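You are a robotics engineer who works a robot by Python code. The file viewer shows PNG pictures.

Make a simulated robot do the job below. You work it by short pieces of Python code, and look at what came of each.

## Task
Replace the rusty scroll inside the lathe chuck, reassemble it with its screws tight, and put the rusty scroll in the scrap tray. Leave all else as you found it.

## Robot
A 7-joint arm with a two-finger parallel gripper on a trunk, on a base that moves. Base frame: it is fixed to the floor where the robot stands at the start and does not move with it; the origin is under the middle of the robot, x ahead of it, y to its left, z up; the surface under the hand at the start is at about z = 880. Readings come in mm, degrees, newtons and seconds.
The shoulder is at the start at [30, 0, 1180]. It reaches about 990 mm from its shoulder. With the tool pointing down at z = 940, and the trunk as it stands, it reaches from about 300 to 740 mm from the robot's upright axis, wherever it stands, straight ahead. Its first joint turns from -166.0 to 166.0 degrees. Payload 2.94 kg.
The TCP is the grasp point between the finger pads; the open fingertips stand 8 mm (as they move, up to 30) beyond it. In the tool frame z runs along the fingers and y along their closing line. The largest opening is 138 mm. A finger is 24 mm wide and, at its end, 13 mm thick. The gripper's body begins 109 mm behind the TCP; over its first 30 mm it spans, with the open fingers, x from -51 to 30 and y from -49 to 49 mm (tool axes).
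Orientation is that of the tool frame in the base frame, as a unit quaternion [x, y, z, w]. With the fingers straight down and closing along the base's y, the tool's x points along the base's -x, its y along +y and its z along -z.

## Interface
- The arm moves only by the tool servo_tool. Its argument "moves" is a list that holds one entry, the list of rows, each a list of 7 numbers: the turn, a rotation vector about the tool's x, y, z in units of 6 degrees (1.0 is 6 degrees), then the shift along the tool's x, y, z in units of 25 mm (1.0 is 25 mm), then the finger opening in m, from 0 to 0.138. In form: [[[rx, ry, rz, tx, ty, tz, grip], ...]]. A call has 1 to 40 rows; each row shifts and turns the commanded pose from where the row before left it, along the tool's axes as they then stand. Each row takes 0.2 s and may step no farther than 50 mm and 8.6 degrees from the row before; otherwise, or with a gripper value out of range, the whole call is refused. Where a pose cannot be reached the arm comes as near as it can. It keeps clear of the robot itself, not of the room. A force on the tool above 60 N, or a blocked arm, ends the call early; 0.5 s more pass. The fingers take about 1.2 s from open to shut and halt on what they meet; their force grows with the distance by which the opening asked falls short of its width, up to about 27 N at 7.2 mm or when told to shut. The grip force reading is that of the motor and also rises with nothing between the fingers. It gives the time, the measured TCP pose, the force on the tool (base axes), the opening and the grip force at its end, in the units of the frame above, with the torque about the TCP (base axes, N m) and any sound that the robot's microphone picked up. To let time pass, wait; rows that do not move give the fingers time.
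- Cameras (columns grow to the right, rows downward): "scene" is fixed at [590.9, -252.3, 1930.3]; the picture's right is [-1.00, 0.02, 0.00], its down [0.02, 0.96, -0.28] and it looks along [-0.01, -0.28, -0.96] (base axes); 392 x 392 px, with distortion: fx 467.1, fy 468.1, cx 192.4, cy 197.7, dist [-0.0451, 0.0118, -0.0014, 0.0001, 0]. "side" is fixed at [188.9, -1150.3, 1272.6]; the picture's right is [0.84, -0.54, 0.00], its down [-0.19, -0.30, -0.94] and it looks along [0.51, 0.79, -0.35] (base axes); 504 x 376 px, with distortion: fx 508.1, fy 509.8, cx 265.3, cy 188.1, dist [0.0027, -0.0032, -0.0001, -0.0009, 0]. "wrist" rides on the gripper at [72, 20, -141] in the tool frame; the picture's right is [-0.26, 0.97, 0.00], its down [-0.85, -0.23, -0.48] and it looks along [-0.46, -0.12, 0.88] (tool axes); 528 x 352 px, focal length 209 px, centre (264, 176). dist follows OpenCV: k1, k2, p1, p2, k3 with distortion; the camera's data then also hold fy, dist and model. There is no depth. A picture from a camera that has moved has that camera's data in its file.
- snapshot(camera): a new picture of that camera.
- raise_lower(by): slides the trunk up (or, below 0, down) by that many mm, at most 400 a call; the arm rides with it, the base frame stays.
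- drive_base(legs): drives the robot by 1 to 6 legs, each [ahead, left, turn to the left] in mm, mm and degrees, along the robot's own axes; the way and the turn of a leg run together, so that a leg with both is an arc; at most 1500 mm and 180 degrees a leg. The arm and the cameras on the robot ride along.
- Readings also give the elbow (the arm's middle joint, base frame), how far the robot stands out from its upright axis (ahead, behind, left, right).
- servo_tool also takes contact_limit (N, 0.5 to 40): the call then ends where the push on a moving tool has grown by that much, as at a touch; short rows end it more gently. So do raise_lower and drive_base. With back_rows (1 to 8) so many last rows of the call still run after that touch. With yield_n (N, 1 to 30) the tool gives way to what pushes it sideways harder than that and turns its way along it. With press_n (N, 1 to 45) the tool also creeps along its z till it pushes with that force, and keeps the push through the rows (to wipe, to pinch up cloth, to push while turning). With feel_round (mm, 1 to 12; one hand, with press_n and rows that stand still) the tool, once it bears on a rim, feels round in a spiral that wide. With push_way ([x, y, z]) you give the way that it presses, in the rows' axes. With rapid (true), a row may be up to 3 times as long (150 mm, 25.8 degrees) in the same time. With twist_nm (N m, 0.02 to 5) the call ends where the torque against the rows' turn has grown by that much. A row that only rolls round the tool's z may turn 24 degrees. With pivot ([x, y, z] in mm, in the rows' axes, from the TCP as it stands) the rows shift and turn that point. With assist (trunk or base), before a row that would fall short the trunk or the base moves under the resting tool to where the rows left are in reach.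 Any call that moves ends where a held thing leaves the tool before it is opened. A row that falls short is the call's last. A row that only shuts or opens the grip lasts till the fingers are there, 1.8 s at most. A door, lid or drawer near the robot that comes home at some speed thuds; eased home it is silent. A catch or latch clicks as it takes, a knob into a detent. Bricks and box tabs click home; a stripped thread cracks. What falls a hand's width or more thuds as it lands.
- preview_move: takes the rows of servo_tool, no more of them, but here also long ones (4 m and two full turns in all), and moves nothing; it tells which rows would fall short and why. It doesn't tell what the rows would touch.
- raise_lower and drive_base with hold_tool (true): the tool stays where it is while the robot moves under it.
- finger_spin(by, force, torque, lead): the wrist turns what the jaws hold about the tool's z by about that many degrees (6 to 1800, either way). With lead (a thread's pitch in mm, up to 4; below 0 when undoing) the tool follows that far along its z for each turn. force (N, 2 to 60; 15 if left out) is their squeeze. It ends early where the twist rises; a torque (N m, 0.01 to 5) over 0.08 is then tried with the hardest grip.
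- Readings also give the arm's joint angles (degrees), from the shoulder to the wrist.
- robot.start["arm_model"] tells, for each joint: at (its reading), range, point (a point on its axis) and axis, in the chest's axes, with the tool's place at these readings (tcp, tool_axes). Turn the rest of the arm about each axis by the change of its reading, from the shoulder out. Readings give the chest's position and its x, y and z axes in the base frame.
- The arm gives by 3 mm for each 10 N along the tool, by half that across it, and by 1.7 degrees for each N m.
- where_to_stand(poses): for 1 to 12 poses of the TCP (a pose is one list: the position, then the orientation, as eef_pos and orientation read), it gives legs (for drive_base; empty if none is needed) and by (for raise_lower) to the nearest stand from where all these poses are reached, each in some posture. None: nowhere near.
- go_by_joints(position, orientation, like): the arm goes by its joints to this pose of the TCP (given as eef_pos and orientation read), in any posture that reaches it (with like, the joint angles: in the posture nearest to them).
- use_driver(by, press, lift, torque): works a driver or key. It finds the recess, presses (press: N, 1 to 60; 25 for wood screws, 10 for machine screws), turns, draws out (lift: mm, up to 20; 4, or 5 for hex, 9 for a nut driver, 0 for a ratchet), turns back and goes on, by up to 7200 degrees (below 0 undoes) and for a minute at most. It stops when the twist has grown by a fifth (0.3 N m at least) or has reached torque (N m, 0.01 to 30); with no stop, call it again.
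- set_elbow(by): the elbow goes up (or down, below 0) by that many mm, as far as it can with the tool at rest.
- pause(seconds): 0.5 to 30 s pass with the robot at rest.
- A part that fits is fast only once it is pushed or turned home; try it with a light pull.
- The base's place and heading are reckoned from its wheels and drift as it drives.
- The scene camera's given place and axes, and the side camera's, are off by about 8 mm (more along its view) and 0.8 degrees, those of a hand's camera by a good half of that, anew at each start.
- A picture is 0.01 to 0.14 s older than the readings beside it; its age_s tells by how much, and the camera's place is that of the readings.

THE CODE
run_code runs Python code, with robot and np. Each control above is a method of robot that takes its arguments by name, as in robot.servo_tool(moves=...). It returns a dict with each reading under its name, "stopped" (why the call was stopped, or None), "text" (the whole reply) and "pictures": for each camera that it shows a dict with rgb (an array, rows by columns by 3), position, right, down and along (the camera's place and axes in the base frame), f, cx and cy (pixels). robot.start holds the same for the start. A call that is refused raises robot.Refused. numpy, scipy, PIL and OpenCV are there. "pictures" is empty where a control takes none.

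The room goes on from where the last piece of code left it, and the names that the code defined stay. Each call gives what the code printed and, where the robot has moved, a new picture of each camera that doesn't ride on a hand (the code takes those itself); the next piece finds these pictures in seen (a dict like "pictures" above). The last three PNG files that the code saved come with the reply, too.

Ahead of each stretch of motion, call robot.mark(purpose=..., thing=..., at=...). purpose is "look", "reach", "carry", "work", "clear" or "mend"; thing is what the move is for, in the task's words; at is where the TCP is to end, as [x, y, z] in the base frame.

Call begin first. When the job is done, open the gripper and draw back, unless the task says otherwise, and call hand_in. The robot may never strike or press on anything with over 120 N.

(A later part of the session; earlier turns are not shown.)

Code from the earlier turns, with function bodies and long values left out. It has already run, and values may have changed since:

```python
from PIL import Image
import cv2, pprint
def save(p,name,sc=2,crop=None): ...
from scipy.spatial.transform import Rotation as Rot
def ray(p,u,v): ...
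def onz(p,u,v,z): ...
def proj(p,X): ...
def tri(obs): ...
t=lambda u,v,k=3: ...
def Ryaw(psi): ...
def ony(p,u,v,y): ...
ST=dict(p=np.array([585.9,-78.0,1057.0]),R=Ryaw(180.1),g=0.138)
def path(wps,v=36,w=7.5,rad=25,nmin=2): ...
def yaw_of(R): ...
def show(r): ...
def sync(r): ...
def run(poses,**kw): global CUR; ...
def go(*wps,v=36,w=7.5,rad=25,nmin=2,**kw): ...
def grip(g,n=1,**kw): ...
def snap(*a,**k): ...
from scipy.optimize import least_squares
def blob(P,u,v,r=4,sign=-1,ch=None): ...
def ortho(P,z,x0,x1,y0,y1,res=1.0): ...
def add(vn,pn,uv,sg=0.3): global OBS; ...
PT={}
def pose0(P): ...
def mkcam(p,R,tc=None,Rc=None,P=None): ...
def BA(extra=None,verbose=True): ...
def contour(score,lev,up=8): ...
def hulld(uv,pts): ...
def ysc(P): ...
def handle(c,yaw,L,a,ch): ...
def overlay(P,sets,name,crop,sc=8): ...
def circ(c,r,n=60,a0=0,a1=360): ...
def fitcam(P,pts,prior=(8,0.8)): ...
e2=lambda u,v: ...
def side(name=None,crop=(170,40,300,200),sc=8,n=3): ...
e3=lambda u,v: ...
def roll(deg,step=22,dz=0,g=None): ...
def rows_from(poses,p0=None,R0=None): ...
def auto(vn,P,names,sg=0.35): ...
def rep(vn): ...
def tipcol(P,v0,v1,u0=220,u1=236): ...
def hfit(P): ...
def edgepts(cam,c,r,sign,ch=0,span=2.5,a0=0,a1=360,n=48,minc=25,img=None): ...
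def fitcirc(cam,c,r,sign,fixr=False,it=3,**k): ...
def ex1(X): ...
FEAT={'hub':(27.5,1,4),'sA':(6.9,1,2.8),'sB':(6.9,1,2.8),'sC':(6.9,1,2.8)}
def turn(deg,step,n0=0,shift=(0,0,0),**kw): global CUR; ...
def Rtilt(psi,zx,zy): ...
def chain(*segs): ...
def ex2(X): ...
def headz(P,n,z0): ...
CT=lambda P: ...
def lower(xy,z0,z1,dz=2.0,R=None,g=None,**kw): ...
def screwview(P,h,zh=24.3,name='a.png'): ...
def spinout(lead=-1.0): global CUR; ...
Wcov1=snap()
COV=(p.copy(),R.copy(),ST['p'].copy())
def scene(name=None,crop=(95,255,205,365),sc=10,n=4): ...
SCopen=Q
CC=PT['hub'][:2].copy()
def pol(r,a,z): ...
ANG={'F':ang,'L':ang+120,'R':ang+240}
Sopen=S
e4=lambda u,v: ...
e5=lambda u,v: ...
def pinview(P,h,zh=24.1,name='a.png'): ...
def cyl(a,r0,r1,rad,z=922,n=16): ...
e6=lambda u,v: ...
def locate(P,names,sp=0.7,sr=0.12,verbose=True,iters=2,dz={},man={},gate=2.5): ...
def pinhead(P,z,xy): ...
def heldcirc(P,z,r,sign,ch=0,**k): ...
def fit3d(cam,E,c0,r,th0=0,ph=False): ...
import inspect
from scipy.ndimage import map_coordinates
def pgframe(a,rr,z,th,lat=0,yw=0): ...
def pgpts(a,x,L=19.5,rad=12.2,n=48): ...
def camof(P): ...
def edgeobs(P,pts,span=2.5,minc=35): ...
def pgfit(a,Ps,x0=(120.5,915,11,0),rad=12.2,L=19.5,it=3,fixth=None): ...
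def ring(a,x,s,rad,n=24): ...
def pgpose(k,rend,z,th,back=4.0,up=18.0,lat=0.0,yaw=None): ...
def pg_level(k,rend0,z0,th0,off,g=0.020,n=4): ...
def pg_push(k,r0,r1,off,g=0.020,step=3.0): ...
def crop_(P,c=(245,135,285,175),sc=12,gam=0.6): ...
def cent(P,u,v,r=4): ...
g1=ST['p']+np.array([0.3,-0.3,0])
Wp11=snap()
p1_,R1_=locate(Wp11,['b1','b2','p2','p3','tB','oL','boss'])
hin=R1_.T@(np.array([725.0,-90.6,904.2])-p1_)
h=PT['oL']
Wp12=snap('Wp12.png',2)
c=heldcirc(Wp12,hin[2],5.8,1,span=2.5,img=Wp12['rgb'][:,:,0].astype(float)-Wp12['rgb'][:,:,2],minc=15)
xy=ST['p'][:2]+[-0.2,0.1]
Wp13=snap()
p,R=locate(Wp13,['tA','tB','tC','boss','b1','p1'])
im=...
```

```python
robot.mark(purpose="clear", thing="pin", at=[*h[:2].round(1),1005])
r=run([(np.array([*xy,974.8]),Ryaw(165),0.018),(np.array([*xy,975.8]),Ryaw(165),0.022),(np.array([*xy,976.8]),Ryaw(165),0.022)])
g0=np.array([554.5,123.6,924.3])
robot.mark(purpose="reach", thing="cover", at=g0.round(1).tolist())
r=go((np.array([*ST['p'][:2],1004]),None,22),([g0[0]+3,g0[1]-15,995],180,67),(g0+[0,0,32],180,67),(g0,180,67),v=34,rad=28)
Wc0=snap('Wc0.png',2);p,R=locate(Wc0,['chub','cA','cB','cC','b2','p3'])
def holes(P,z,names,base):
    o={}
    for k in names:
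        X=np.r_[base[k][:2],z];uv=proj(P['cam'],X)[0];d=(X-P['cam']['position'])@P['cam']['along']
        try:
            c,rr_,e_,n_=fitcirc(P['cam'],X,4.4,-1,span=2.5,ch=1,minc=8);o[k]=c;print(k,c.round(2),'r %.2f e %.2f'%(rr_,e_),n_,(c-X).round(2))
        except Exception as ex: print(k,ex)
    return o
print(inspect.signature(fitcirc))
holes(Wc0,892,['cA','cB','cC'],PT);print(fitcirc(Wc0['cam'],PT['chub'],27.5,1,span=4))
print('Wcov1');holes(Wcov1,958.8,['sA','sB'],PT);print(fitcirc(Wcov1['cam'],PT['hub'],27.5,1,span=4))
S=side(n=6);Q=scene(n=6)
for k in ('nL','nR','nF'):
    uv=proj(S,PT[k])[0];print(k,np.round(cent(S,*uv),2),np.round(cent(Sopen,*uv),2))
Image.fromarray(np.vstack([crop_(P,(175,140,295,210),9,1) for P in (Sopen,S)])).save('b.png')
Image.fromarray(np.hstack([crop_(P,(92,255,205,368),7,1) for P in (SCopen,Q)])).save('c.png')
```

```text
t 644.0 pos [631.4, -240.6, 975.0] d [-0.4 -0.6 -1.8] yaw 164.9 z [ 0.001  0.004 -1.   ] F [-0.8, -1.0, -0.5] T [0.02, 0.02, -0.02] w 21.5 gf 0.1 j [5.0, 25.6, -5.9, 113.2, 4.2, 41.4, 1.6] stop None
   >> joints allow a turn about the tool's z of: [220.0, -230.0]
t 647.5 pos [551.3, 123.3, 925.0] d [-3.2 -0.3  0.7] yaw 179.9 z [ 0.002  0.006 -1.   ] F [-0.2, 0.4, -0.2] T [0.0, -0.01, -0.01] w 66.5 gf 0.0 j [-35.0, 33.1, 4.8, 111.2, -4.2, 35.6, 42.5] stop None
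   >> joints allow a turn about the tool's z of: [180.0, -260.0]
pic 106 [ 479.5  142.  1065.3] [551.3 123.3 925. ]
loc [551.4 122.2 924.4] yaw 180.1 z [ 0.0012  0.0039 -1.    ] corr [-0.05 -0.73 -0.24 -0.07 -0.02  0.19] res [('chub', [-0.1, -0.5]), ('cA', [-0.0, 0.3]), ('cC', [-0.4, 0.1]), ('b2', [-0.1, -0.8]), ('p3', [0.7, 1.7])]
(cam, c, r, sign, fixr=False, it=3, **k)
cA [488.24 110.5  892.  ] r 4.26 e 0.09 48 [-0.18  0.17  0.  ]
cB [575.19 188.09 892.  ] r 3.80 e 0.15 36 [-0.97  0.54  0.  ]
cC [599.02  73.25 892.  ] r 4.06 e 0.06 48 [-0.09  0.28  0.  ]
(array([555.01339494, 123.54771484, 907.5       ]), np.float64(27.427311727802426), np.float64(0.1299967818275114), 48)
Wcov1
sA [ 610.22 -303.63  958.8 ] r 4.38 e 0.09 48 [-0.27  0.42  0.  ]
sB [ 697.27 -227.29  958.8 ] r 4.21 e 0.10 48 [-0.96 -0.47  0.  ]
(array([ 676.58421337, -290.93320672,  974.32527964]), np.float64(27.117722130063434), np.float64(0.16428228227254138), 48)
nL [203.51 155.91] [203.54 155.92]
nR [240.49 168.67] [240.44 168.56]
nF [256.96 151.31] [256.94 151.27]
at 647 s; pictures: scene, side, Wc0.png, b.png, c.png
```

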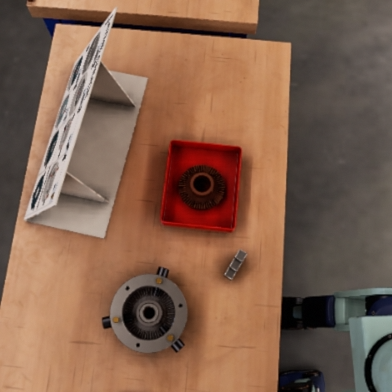

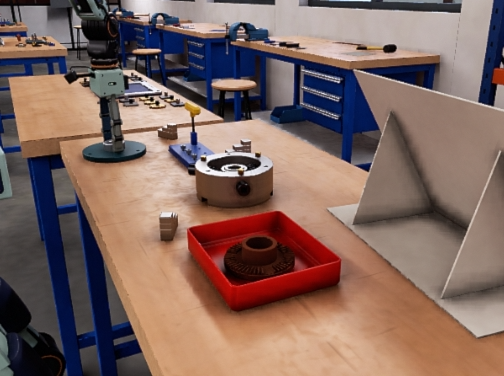

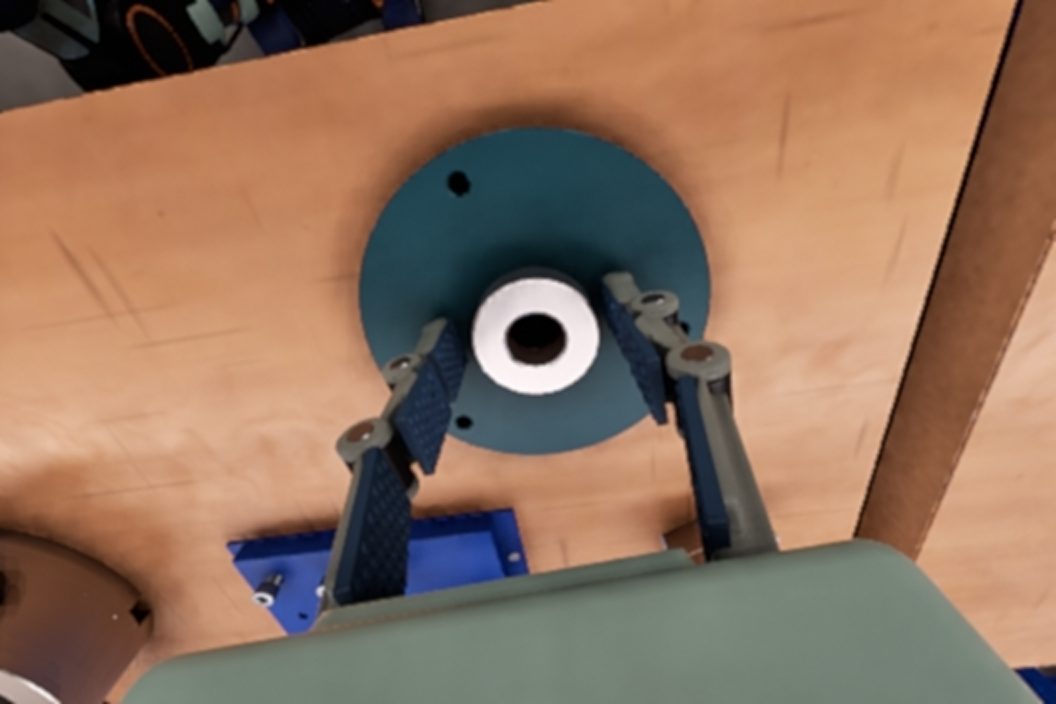

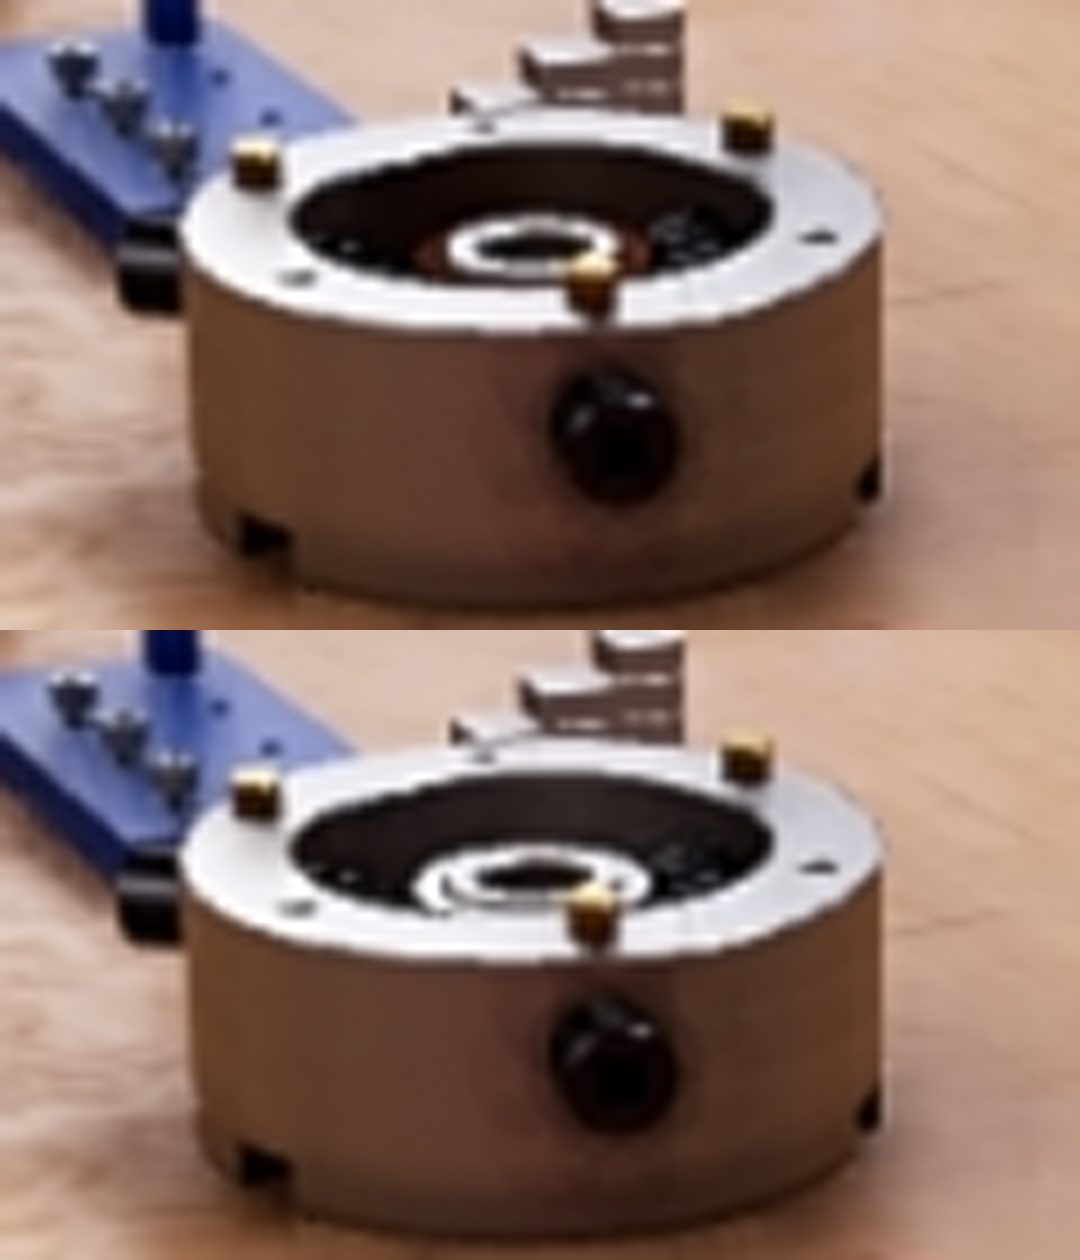

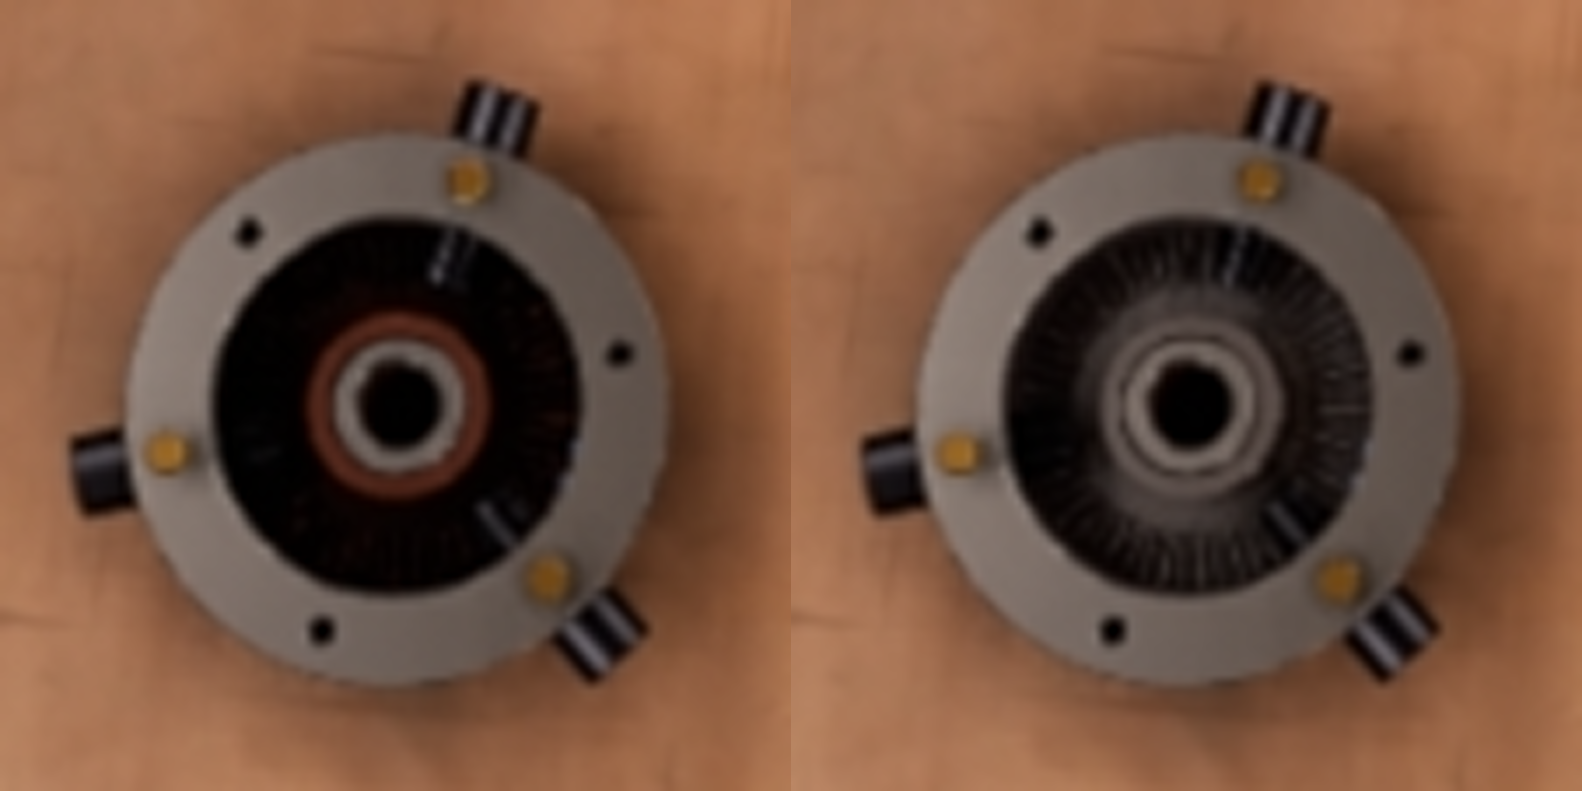

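```python
ST['p']=ST['p']+0.75*(p-ST['p'])
g0=np.array([554.7,123.7,924.2])
r=run([(g0,Ryaw(180),0.063),(g0,Ryaw(180),0.059),(g0,Ryaw(180),0.0),(g0,Ryaw(180),0.0)])
Wc1=snap('Wc1.png',2);p,R=locate(Wc1,['chub','cA','cB','b2','p3'])
def covtool(P,zh=16.75):
    ct=CT(P);o={}
    o['hub']=fitcirc(ct,[0,0,zh],27.3,1,span=4)
    for k,a in (('A',191.35),('B',71.35)):
        X=np.array([-67.5*np.cos(np.radians(a)),67.5*np.sin(np.radians(a)),zh+15.5])
        o[k]=fitcirc(ct,X,4.4,-1,span=3,ch=1,minc=8)
    for k,v in o.items(): print(k,v[0].round(2),'r %.2f e %.2f'%(v[1],v[2]),v[3])
    return o
print('orig');o0=covtool(Wcov1);print('now');o1=covtool(Wc1)
```

```text
t 648.9 pos [555.1, 124.5, 924.4] d [0.4 0.8 0.2] yaw 179.9 z [ 0.     0.006 -1.   ] F [0.7, -0.6, -0.2] T [0.37, 0.04, 0.08] w 52.8 gf 26.8 j [-34.8, 33.5, 4.8, 110.4, -4.2, 36.0, 42.4] stop None
   >> mean force: [0.11, 0.16, 0.07]
   >> joints allow a turn about the tool's z of: [180.0, -260.0]
pic 107 [ 483.4  141.9 1066.2] [555.1 124.5 924.4]
loc [555.2 123.6 924. ] yaw 180.0 z [-0.0017  0.0069 -1.    ] corr [-0.02 -0.03 -0.68  0.04  0.08  0.05] res [('chub', [0.2, -0.4]), ('cA', [-0.4, 0.2]), ('cB', [0.1, 0.4]), ('b2', [0.1, -0.4])]
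orig
hub [-0.12 -0.31 16.75] r 27.12 e 0.17 48
A [ 66.24 -12.95  32.25] r 4.38 e 0.08 48
B [-20.87  63.32  32.25] r 4.21 e 0.11 48
now
hub [ 0.2  -0.38 16.75] r 27.41 e 0.18 48
A [ 66.7  -13.21  32.25] r 4.38 e 0.15 48
B [-20.39  63.56  32.25] r 4.34 e 0.10 48
at 649 s; pictures: scene, side, Wc1.png
```

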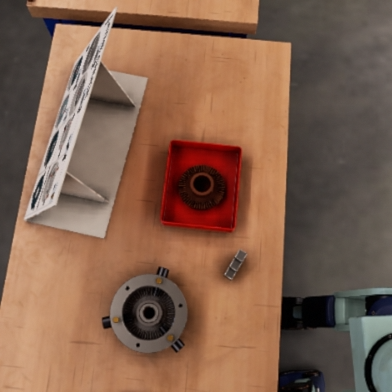

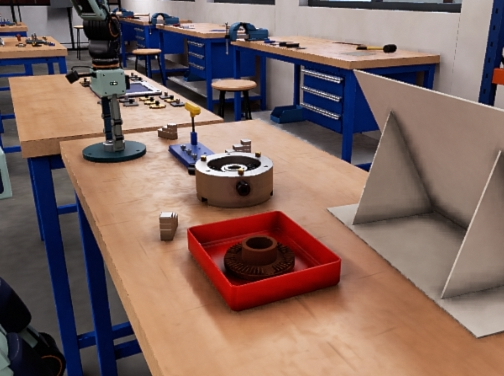

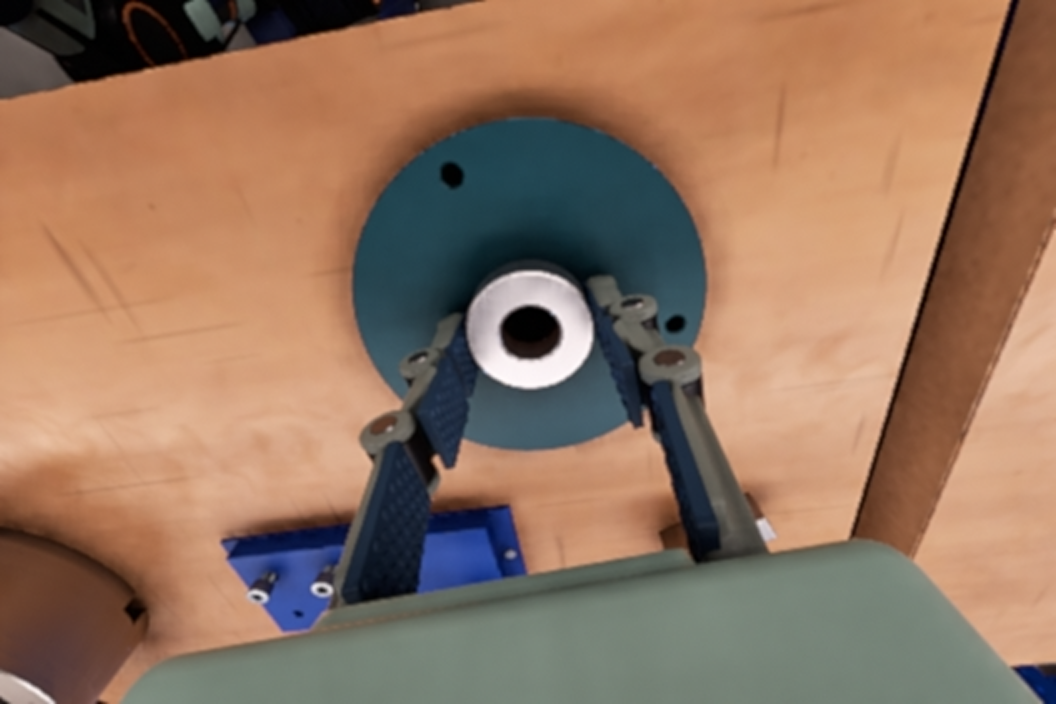

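```python
robot.mark(purpose="carry", thing="cover", at=[676.8,-290.6,991.0])
tg=np.array([676.8,-290.6,1006.0])
r=run(chain(lambda:path([(g0+[0,0,12],None,0)],v=8,nmin=2)[:-1],lambda:path([(g0+[0,-3,100],180,0),(tg+[-3,10,26],180,0),(tg,180,0)],v=27,rad=35)))
Wc2=snap('Wc2.png',2);p,R=locate(Wc2,['b1','p1','p2','p3'])
o2=covtool(Wc2)
S=side('b.png',(175,125,295,210),9,n=6);Q=scene('c.png',n=6)
```

```text
t 654.2 pos [678.2, -290.5, 1004.2] d [ 1.4  0.1 -1.8] yaw 179.9 z [ 0.     0.006 -1.   ] F [0.3, -0.1, -8.2] T [0.03, -0.01, 0.02] w 52.8 gf 26.8 j [11.0, 29.7, -4.8, 100.1, 3.5, 50.4, -17.3] stop None
   >> joints allow a turn about the tool's z of: [230.0, -200.0]
pic 108 [ 608.4 -271.7 1143.6] [ 678.2 -290.5 1004.2]
loc [ 678.9 -290.6 1002.9] yaw 179.9 z [-9.0e-04  4.4e-03 -1.0e+00] corr [-0.38  0.2  -0.4  -0.05  0.04  0.01] res [('b1', [0.7, -0.1]), ('p1', [-0.1, 0.0]), ('p2', [-0.2, -0.0]), ('p3', [-0.1, -0.0])]
hub [ 0.15 -0.43 16.75] r 27.30 e 0.22 48
A [ 66.88 -13.32  32.25] r 4.46 e 0.14 37
B [-20.07  63.36  32.25] r 4.45 e 0.06 42
at 654 s; pictures: scene, side, Wc2.png, b.png, c.png
```

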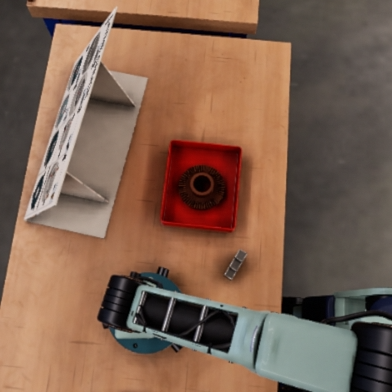

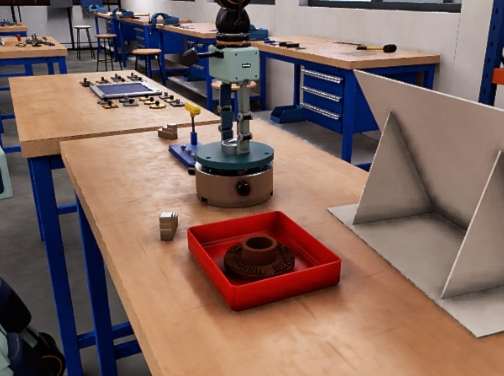

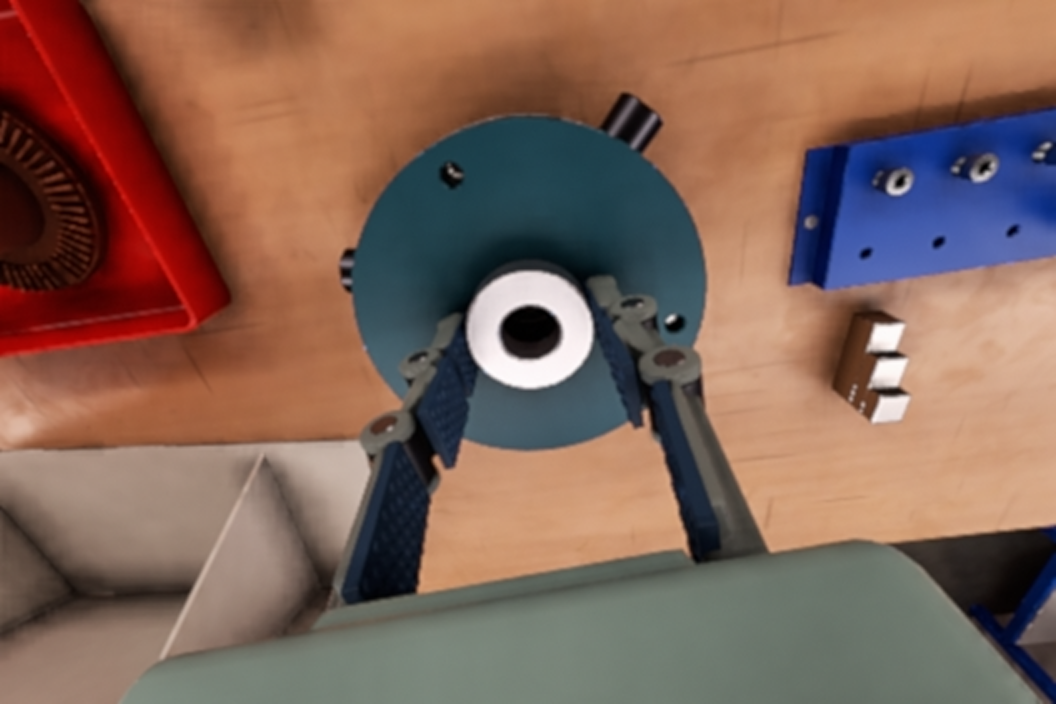

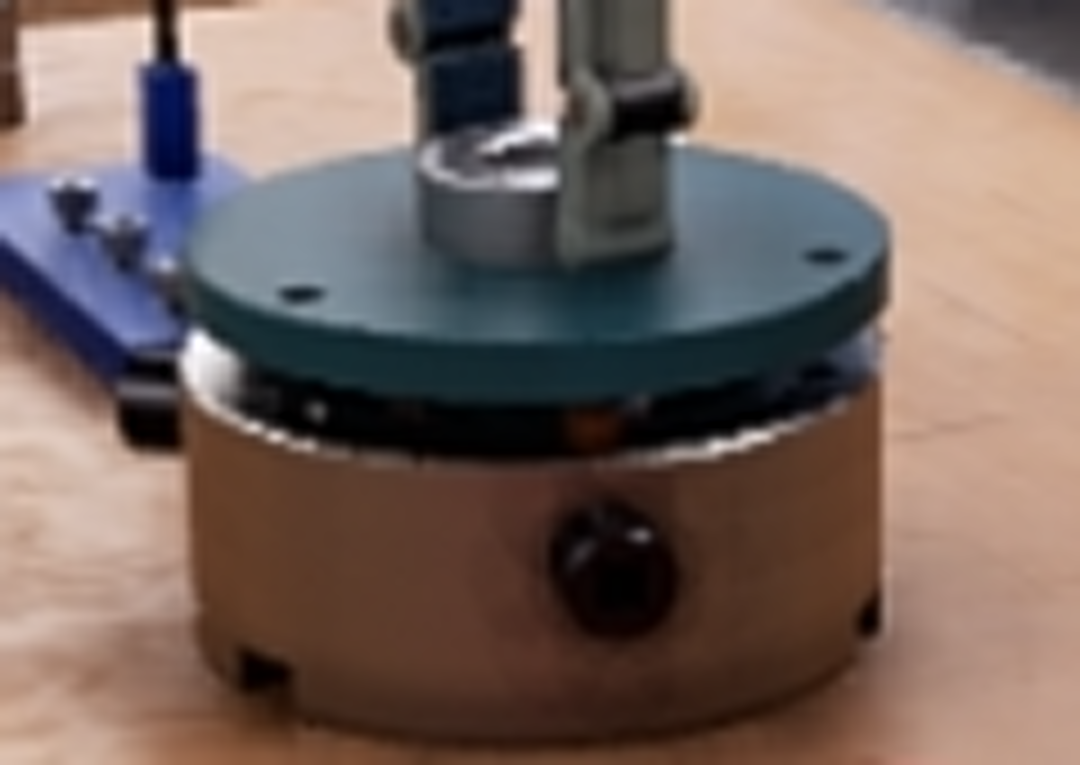

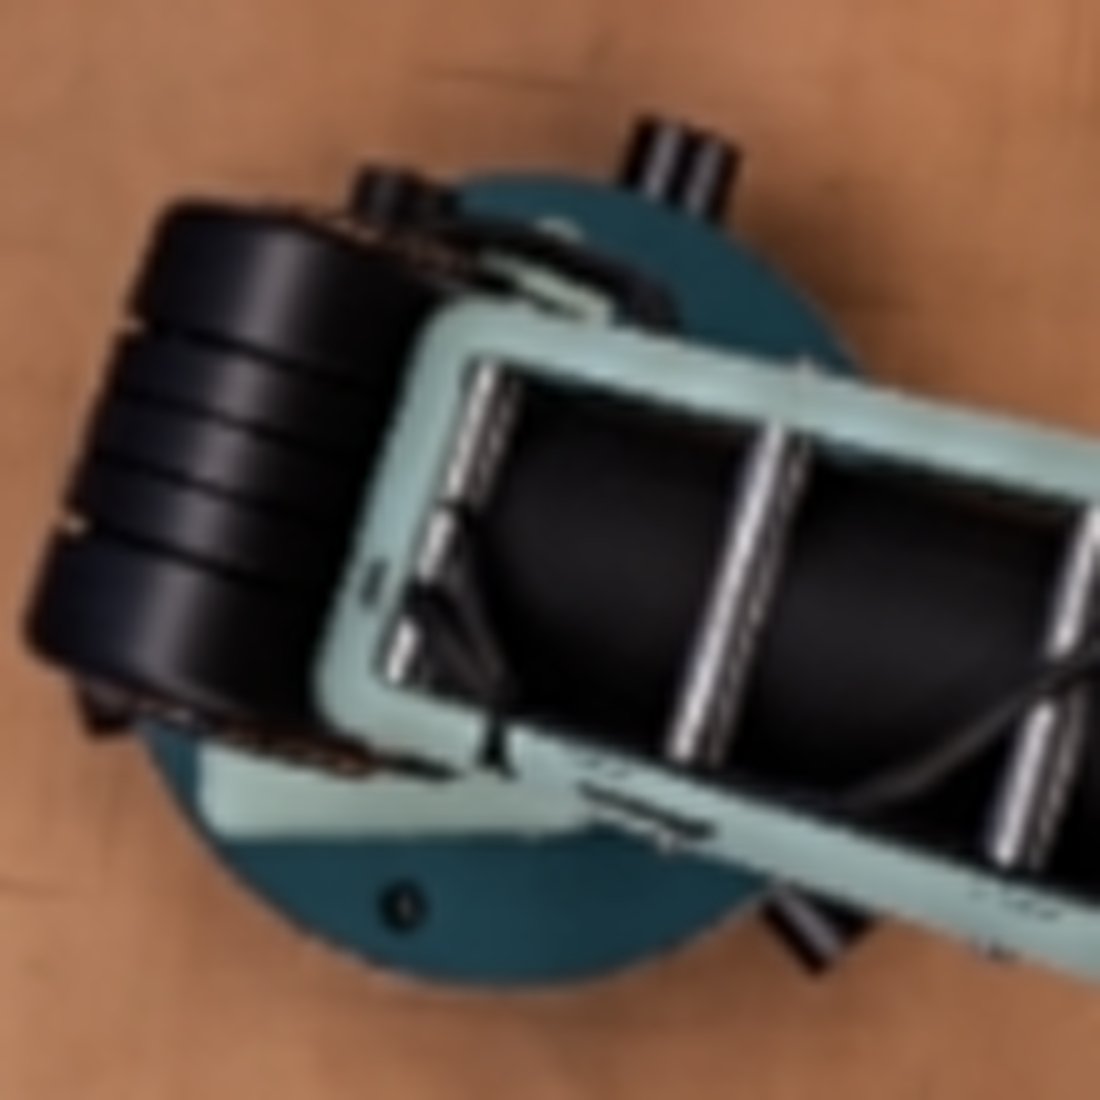

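```python
P=dict(Wcov1);pr,Rr=locate(P,['b1','p1','p2','p3']);print('removal pose by chuck marks',COV[0].round(2),'by rack',pr.round(2))
print('hub now',(p+R@np.array([0.35,-0.1,40])).round(2),'hub then',(pr+Rr@np.array([0,0,40])).round(2))
e=(p+R@np.array([0.4,-0.1,40]))-(pr+Rr@np.array([0,0,40]));print(e)
tg2=ST['p']-np.array([0.8*e[0],0.8*e[1],0.3])
r=run([(tg2,Ryaw(180),0.0),(tg2,Ryaw(180),0.0)])
Wc3=snap('Wc3.png',2);p,R=locate(Wc3,['b1','p1','p2','p3'])
e=(p+R@np.array([0.4,-0.1,40]))-(pr+Rr@np.array([0,0,40]));print(e)
overlay(Wc3,[proj(Wc3['cam'],circ(PT['tA'],4,20)),proj(Wc3['cam'],ring(ANG['L'],(98.3,922,0,0),0,12)),proj(Wc3['cam'],circ(np.r_[CC,943],80,120))],'a.png',(200,40,340,110),8)
S=side('b.png',(175,125,295,210),9,n=6)
```

```text
loc [ 676.3 -291.   991.5] yaw 180.0 z [-8.e-04 -3.e-04 -1.e+00] corr [-0.12  0.21 -0.59 -0.11  0.04  0.  ] res [('b1', [1.0, 0.1]), ('p1', [0.0, -0.1]), ('p2', [-0.3, 0.0]), ('p3', [-0.2, -0.1])]
removal pose by chuck marks [ 676.46 -290.6   991.09] by rack [ 676.33 -291.    991.54]
hub now [ 678.51 -290.5   962.94] hub then [ 676.3  -291.02  951.54]
[ 2.16153223  0.51350397 11.40125197]
t 655.0 pos [678.2, -290.0, 1004.0] d [ 3.1  1.  -1.7] yaw 180.0 z [ 0.     0.006 -1.   ] F [0.4, -0.4, -8.6] T [-0.01, 0.0, 0.0] w 52.8 gf 27.1 j [11.0, 29.6, -4.8, 100.3, 3.5, 50.3, -17.3] stop None
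   >> joints allow a turn about the tool's z of: [230.0, -200.0]
pic 109 [ 606.  -270.8 1145.8] [ 678.2 -290.  1004. ]
loc [ 678.2 -290.2 1003.8] yaw 180.0 z [-5.0e-04  3.1e-03 -1.0e+00] corr [ 0.13 -0.12 -0.54 -0.11  0.01 -0.01] res [('b1', [0.4, 0.5]), ('p1', [-0.1, -0.3]), ('p2', [-0.1, -0.1]), ('p3', [-0.2, -0.0])]
[ 1.49859144  0.88771472 12.2531946 ]
at 655 s; pictures: scene, side, Wc3.png, a.png, b.png
```

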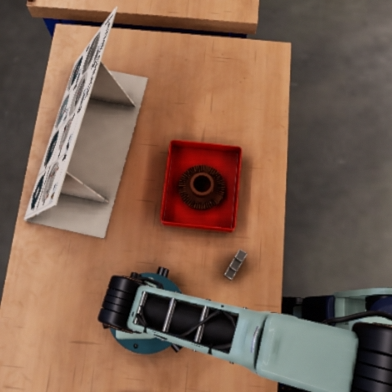

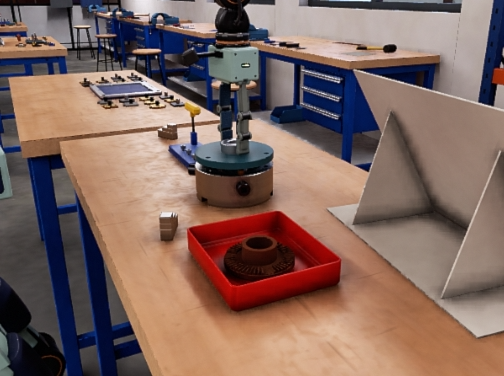

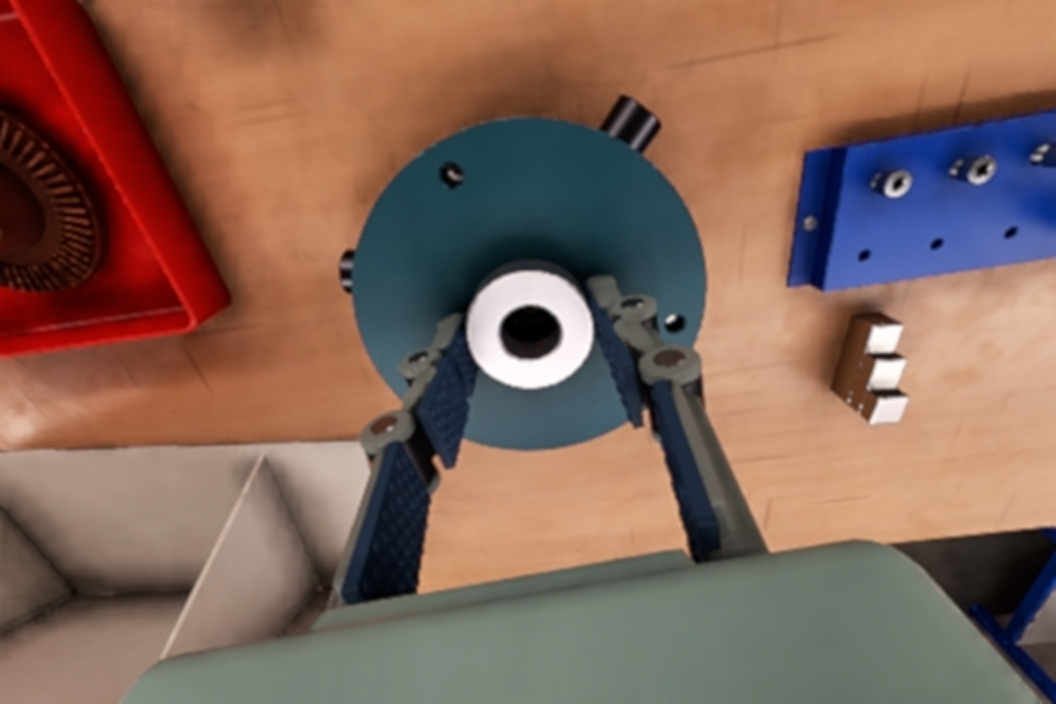

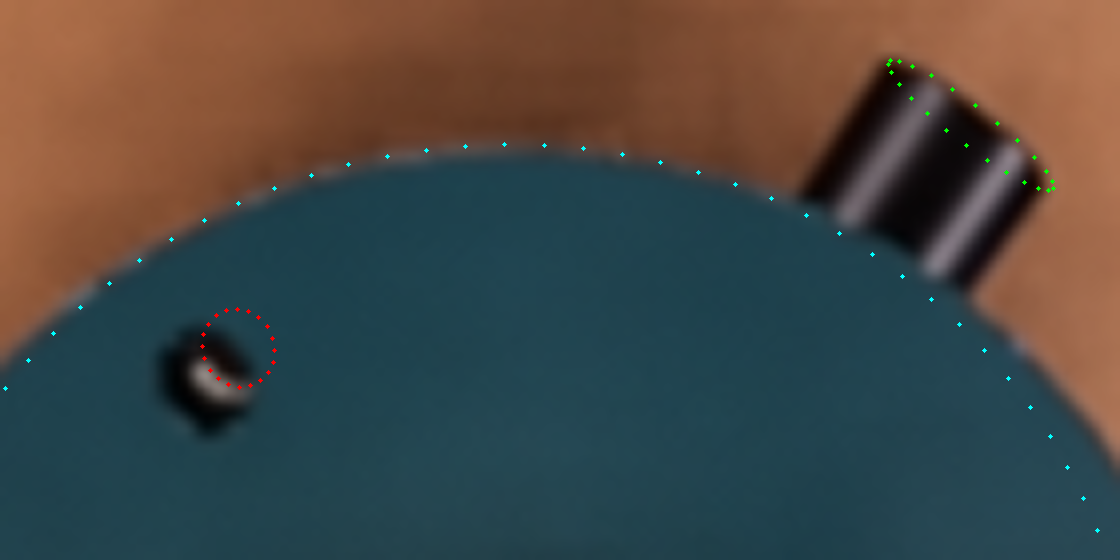

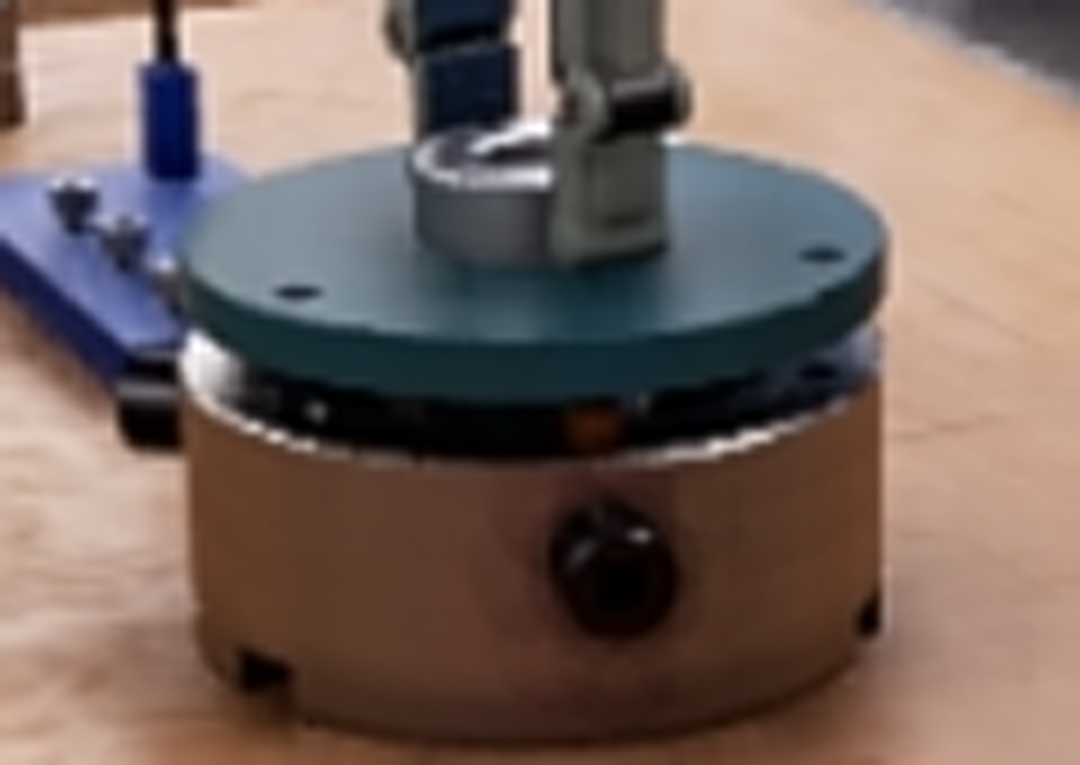

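```python
save(Wcov1,'a.png',2)
def relpose(P,Pref,feats,verbose=True,hw=7,sp=1.5,sr=0.2):
    """feats: (u,v,z) in Pref; returns pose of P in Pref's frame"""
    p0,R0=P['pose'] if 'pose' in P else pose0(P);p,R=p0,R0
    g0_=cv2.GaussianBlur(Pref['rgb'].astype(np.float32),(0,0),0.6);g1_=cv2.GaussianBlur(P['rgb'].astype(np.float32),(0,0),0.6)
    for it in range(3):
        cam=mkcam(p,R,P=P);ob=[]
        for u,v,z in feats:
            yy,xx=np.mgrid[-hw:hw+1,-hw:hw+1];uvs=np.c_[(u+xx).ravel(),(v+yy).ravel()]
            X=np.array([onz(Pref['cam'],a,b,z) for a,b in uvs]);uv1=proj(cam,X)
            T=np.stack([map_coordinates(g0_[:,:,c],[uvs[:,1],uvs[:,0]],order=1) for c in range(3)],1);T=T-T.mean(0);T/=np.linalg.norm(T)
            def f(d):
                I=np.stack([map_coordinates(g1_[:,:,c],[uv1[:,1]+d[1],uv1[:,0]+d[0]],order=1) for c in range(3)],1);I=I-I.mean(0);return (I/np.linalg.norm(I)-T).ravel()
            so=least_squares(f,[0.01,0.01],diff_step=None,x_scale=1,method='lm')
            J=so.jac;C=J.T@J;q=np.linalg.norm(so.fun)
            if q<0.45 and np.linalg.norm(so.x)<4:
                w,V=np.linalg.eigh(C);Wm=(V*np.sqrt(w/w.max())).T
                Xc=onz(Pref['cam'],u,v,z);ob.append((Xc,proj(cam,Xc)[0]+so.x,Wm,(u,v),q))
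        mk=lambda x:(p0+x[:3],Rot.from_rotvec(np.radians(x[3:])).as_matrix()@R0)
        rs=lambda x:np.array([Wm@(proj(mkcam(*mk(x)),X)[0]-uv) for X,uv,Wm,_,_ in ob])
        so=least_squares(lambda x:np.r_[rs(x).ravel()/.15,x[:3]/sp,x[3:]/sr],np.zeros(6),loss='soft_l1',f_scale=1.5);p,R=mk(so.x)
    if verbose: print('rel',p.round(2),'yaw %.2f'%yaw_of(R),R[:,2].round(4),[(o[3],round(o[4],2),a.round(2).tolist()) for o,a in zip(ob,rs(so.x))])
    return p,R
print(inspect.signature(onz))
```

```text
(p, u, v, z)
at 655 s; pictures: a.png
```

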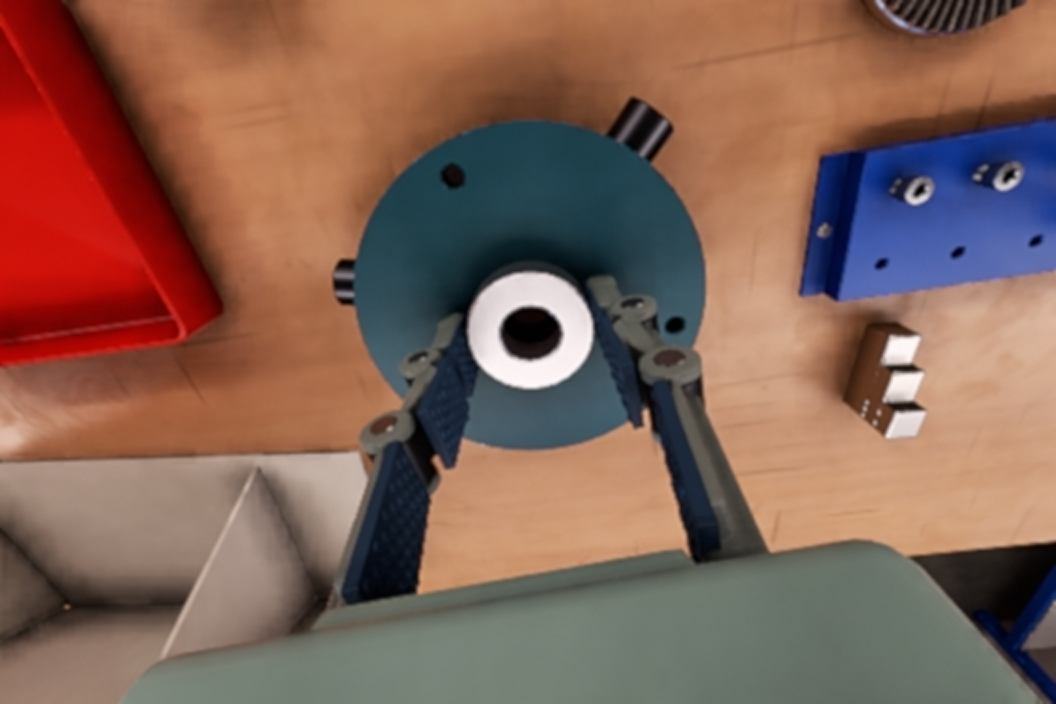

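```python
FC=[(412,115,882),(440,132,895),(479,126,895),(517,121,895),(401,146,878),(411,79,878),(109,155,878),(129,235,880),(319,51,922),(334,64,922),(170,133,922),(170,147,922),(423,199,877),(345,33,877),(405,23,877),(130,58,877),(389,262,877),(60,229,879),(40,8,877)]
for P in (Wc2,Wc3):
    p,R=relpose(P,Wcov1,FC,hw=5)
    print((p+R@np.array([0.4,-0.1,40]))-(COV[0]+COV[1]@np.array([0,0,40])))
```

```text
rel [ 679.41 -290.17 1003.18] yaw 179.97 [-0.0016  0.0019 -1.    ] [((412, 115), np.float64(0.18), [0.16, 0.23]), ((440, 132), np.float64(0.06), [0.12, -0.06]), ((479, 126), np.float64(0.09), [-0.01, -0.03]), ((517, 121), np.float64(0.09), [-0.07, 0.14]), ((401, 146), np.float64(0.13), [-0.01, -0.12]), ((411, 79), np.float64(0.12), [0.26, 0.08]), ((109, 155), np.float64(0.12), [-0.01, 0.0]), ((129, 235), np.float64(0.33), [0.2, 0.22]), ((319, 51), np.float64(0.07), [-0.06, 0.13]), ((334, 64), np.float64(0.09), [0.14, -0.22]), ((170, 133), np.float64(0.32), [0.08, 0.07]), ((423, 199), np.float64(0.09), [0.2, 0.19]), ((345, 33), np.float64(0.35), [0.2, 0.0]), ((405, 23), np.float64(0.24), [0.11, -0.04]), ((130, 58), np.float64(0.31), [0.09, 0.06]), ((389, 262), np.float64(0.12), [-0.01, -0.1]), ((40, 8), np.float64(0.1), [-0.1, -0.01])]
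[ 2.50970403  0.4319131  12.09079298]
rel [ 678.58 -289.48 1003.46] yaw 180.00 [-0.0014  0.0015 -1.    ] [((412, 115), np.float64(0.2), [-0.43, 0.23]), ((440, 132), np.float64(0.06), [0.0, -0.22]), ((479, 126), np.float64(0.07), [-0.02, 0.02]), ((517, 121), np.float64(0.08), [-0.05, 0.16]), ((401, 146), np.float64(0.14), [-0.1, 0.05]), ((411, 79), np.float64(0.09), [0.3, -0.07]), ((109, 155), np.float64(0.11), [-0.01, -0.02]), ((129, 235), np.float64(0.36), [0.09, 0.29]), ((319, 51), np.float64(0.06), [0.15, -0.12]), ((334, 64), np.float64(0.07), [0.11, -0.21]), ((170, 133), np.float64(0.31), [0.05, 0.12]), ((423, 199), np.float64(0.08), [0.14, 0.11]), ((345, 33), np.float64(0.26), [0.07, -0.05]), ((405, 23), np.float64(0.25), [0.13, -0.12]), ((130, 58), np.float64(0.34), [0.08, -0.0]), ((389, 262), np.float64(0.14), [-0.04, -0.09]), ((40, 8), np.float64(0.06), [-0.58, -0.0])]
[ 1.68592856  1.10754771 12.37067132]
at 655 s; pictures: none, as the robot has not moved
```

```python
tg3=ST['p']+np.array([-1.4,-0.9,-1.6])
r=run([(tg3+[0,0,0.8],Ryaw(180),0.0),(tg3,Ryaw(180),0.0),(tg3,Ryaw(180),0.0)])
Wc4=snap();locate(Wc4,['b1','p1','p2','p3']);p,R=relpose(Wc4,Wcov1,FC,hw=5,verbose=False)
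e=(p+R@np.array([0.4,-0.1,40]))-(COV[0]+COV[1]@np.array([0,0,40]));print(e,yaw_of(R),R[:,2])
```

```text
t 655.6 pos [677.7, -290.9, 1001.8] d [ 4.   1.  -2.3] yaw 179.9 z [ 0.     0.006 -1.   ] F [0.5, -0.6, -8.0] T [-0.01, -0.01, -0.02] w 52.8 gf 26.9 j [11.1, 29.6, -4.8, 100.5, 3.5, 50.1, -17.4] stop None
   >> joints allow a turn about the tool's z of: [230.0, -200.0]
pic 110 [ 606.1 -273.3 1142.6] [ 677.7 -290.9 1001.8]
loc [ 677.4 -291.3 1001.3] yaw 179.9 z [-0.0015  0.0058 -1.    ] corr [-0.46  0.37 -0.35 -0.04  0.05 -0.01] res [('b1', [0.7, -0.4]), ('p1', [-0.0, 0.0]), ('p2', [-0.1, 0.0]), ('p3', [-0.2, 0.1])]
[ 0.81240446 -0.37285647 10.98457426] 179.97790807106097 [-0.00243419  0.00242156 -0.99999411]
at 656 s; pictures: scene, side
```

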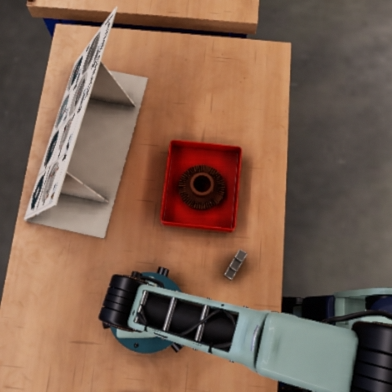

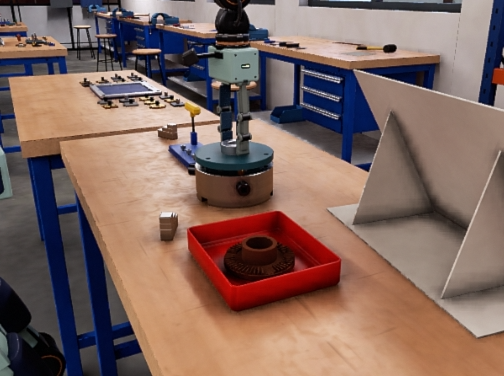

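```python
xy=ST['p'][:2]+[-0.6,0.3];z0=ST['p'][2];ZSEAT=z0-e[2]
r=run([(np.array([*xy,z0-d]),Ryaw(180),0.0) for d in (0.3,1.0,2.2,3.6,5.2,6.8,8.2,9.0)],contact_limit=3)
Wc5=snap('Wc5.png',2);locate(Wc5,['b1','p1','p2','p3']);p,R=relpose(Wc5,Wcov1,FC,hw=5,verbose=False)
e=(p+R@np.array([0.4,-0.1,40]))-(COV[0]+COV[1]@np.array([0,0,40]));print(e,yaw_of(R),R[:,2])
o5=covtool(Wc5)
S=side('b.png',(175,125,295,210),9,n=6)
```

```text
t 657.7 pos [677.7, -291.9, 991.1] d [ 4.6 -0.3 -4. ] yaw 179.9 z [ 0.     0.006 -1.   ] F [0.4, -0.5, -8.2] T [-0.02, -0.02, -0.01] w 52.8 gf 26.5 j [11.2, 30.5, -4.8, 100.9, 3.6, 48.8, -17.6] stop None
   >> joints allow a turn about the tool's z of: [230.0, -200.0]
pic 111 [ 604.9 -272.9 1134.1] [ 677.7 -291.9  991.1]
loc [ 676.9 -291.6  991.6] yaw 180.0 z [-6.0e-04  5.1e-03 -1.0e+00] corr [-0.4   0.35 -0.42 -0.06  0.05 -0.02] res [('b1', [0.5, -0.3]), ('p1', [0.0, -0.0]), ('p2', [-0.1, 0.0]), ('p3', [-0.2, 0.1])]
[ 0.32692476 -0.66238043  1.00987297] 179.99408480760408 [-0.00157331  0.0026385  -0.99999528]
hub [ 0.13 -0.4  16.75] r 27.34 e 0.23 48
A [ 66.81 -13.36  32.25] r 4.40 e 0.12 48
B [-20.4   63.53  32.25] r 4.26 e 0.13 48
at 658 s; pictures: scene, side, Wc5.png, b.png
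```

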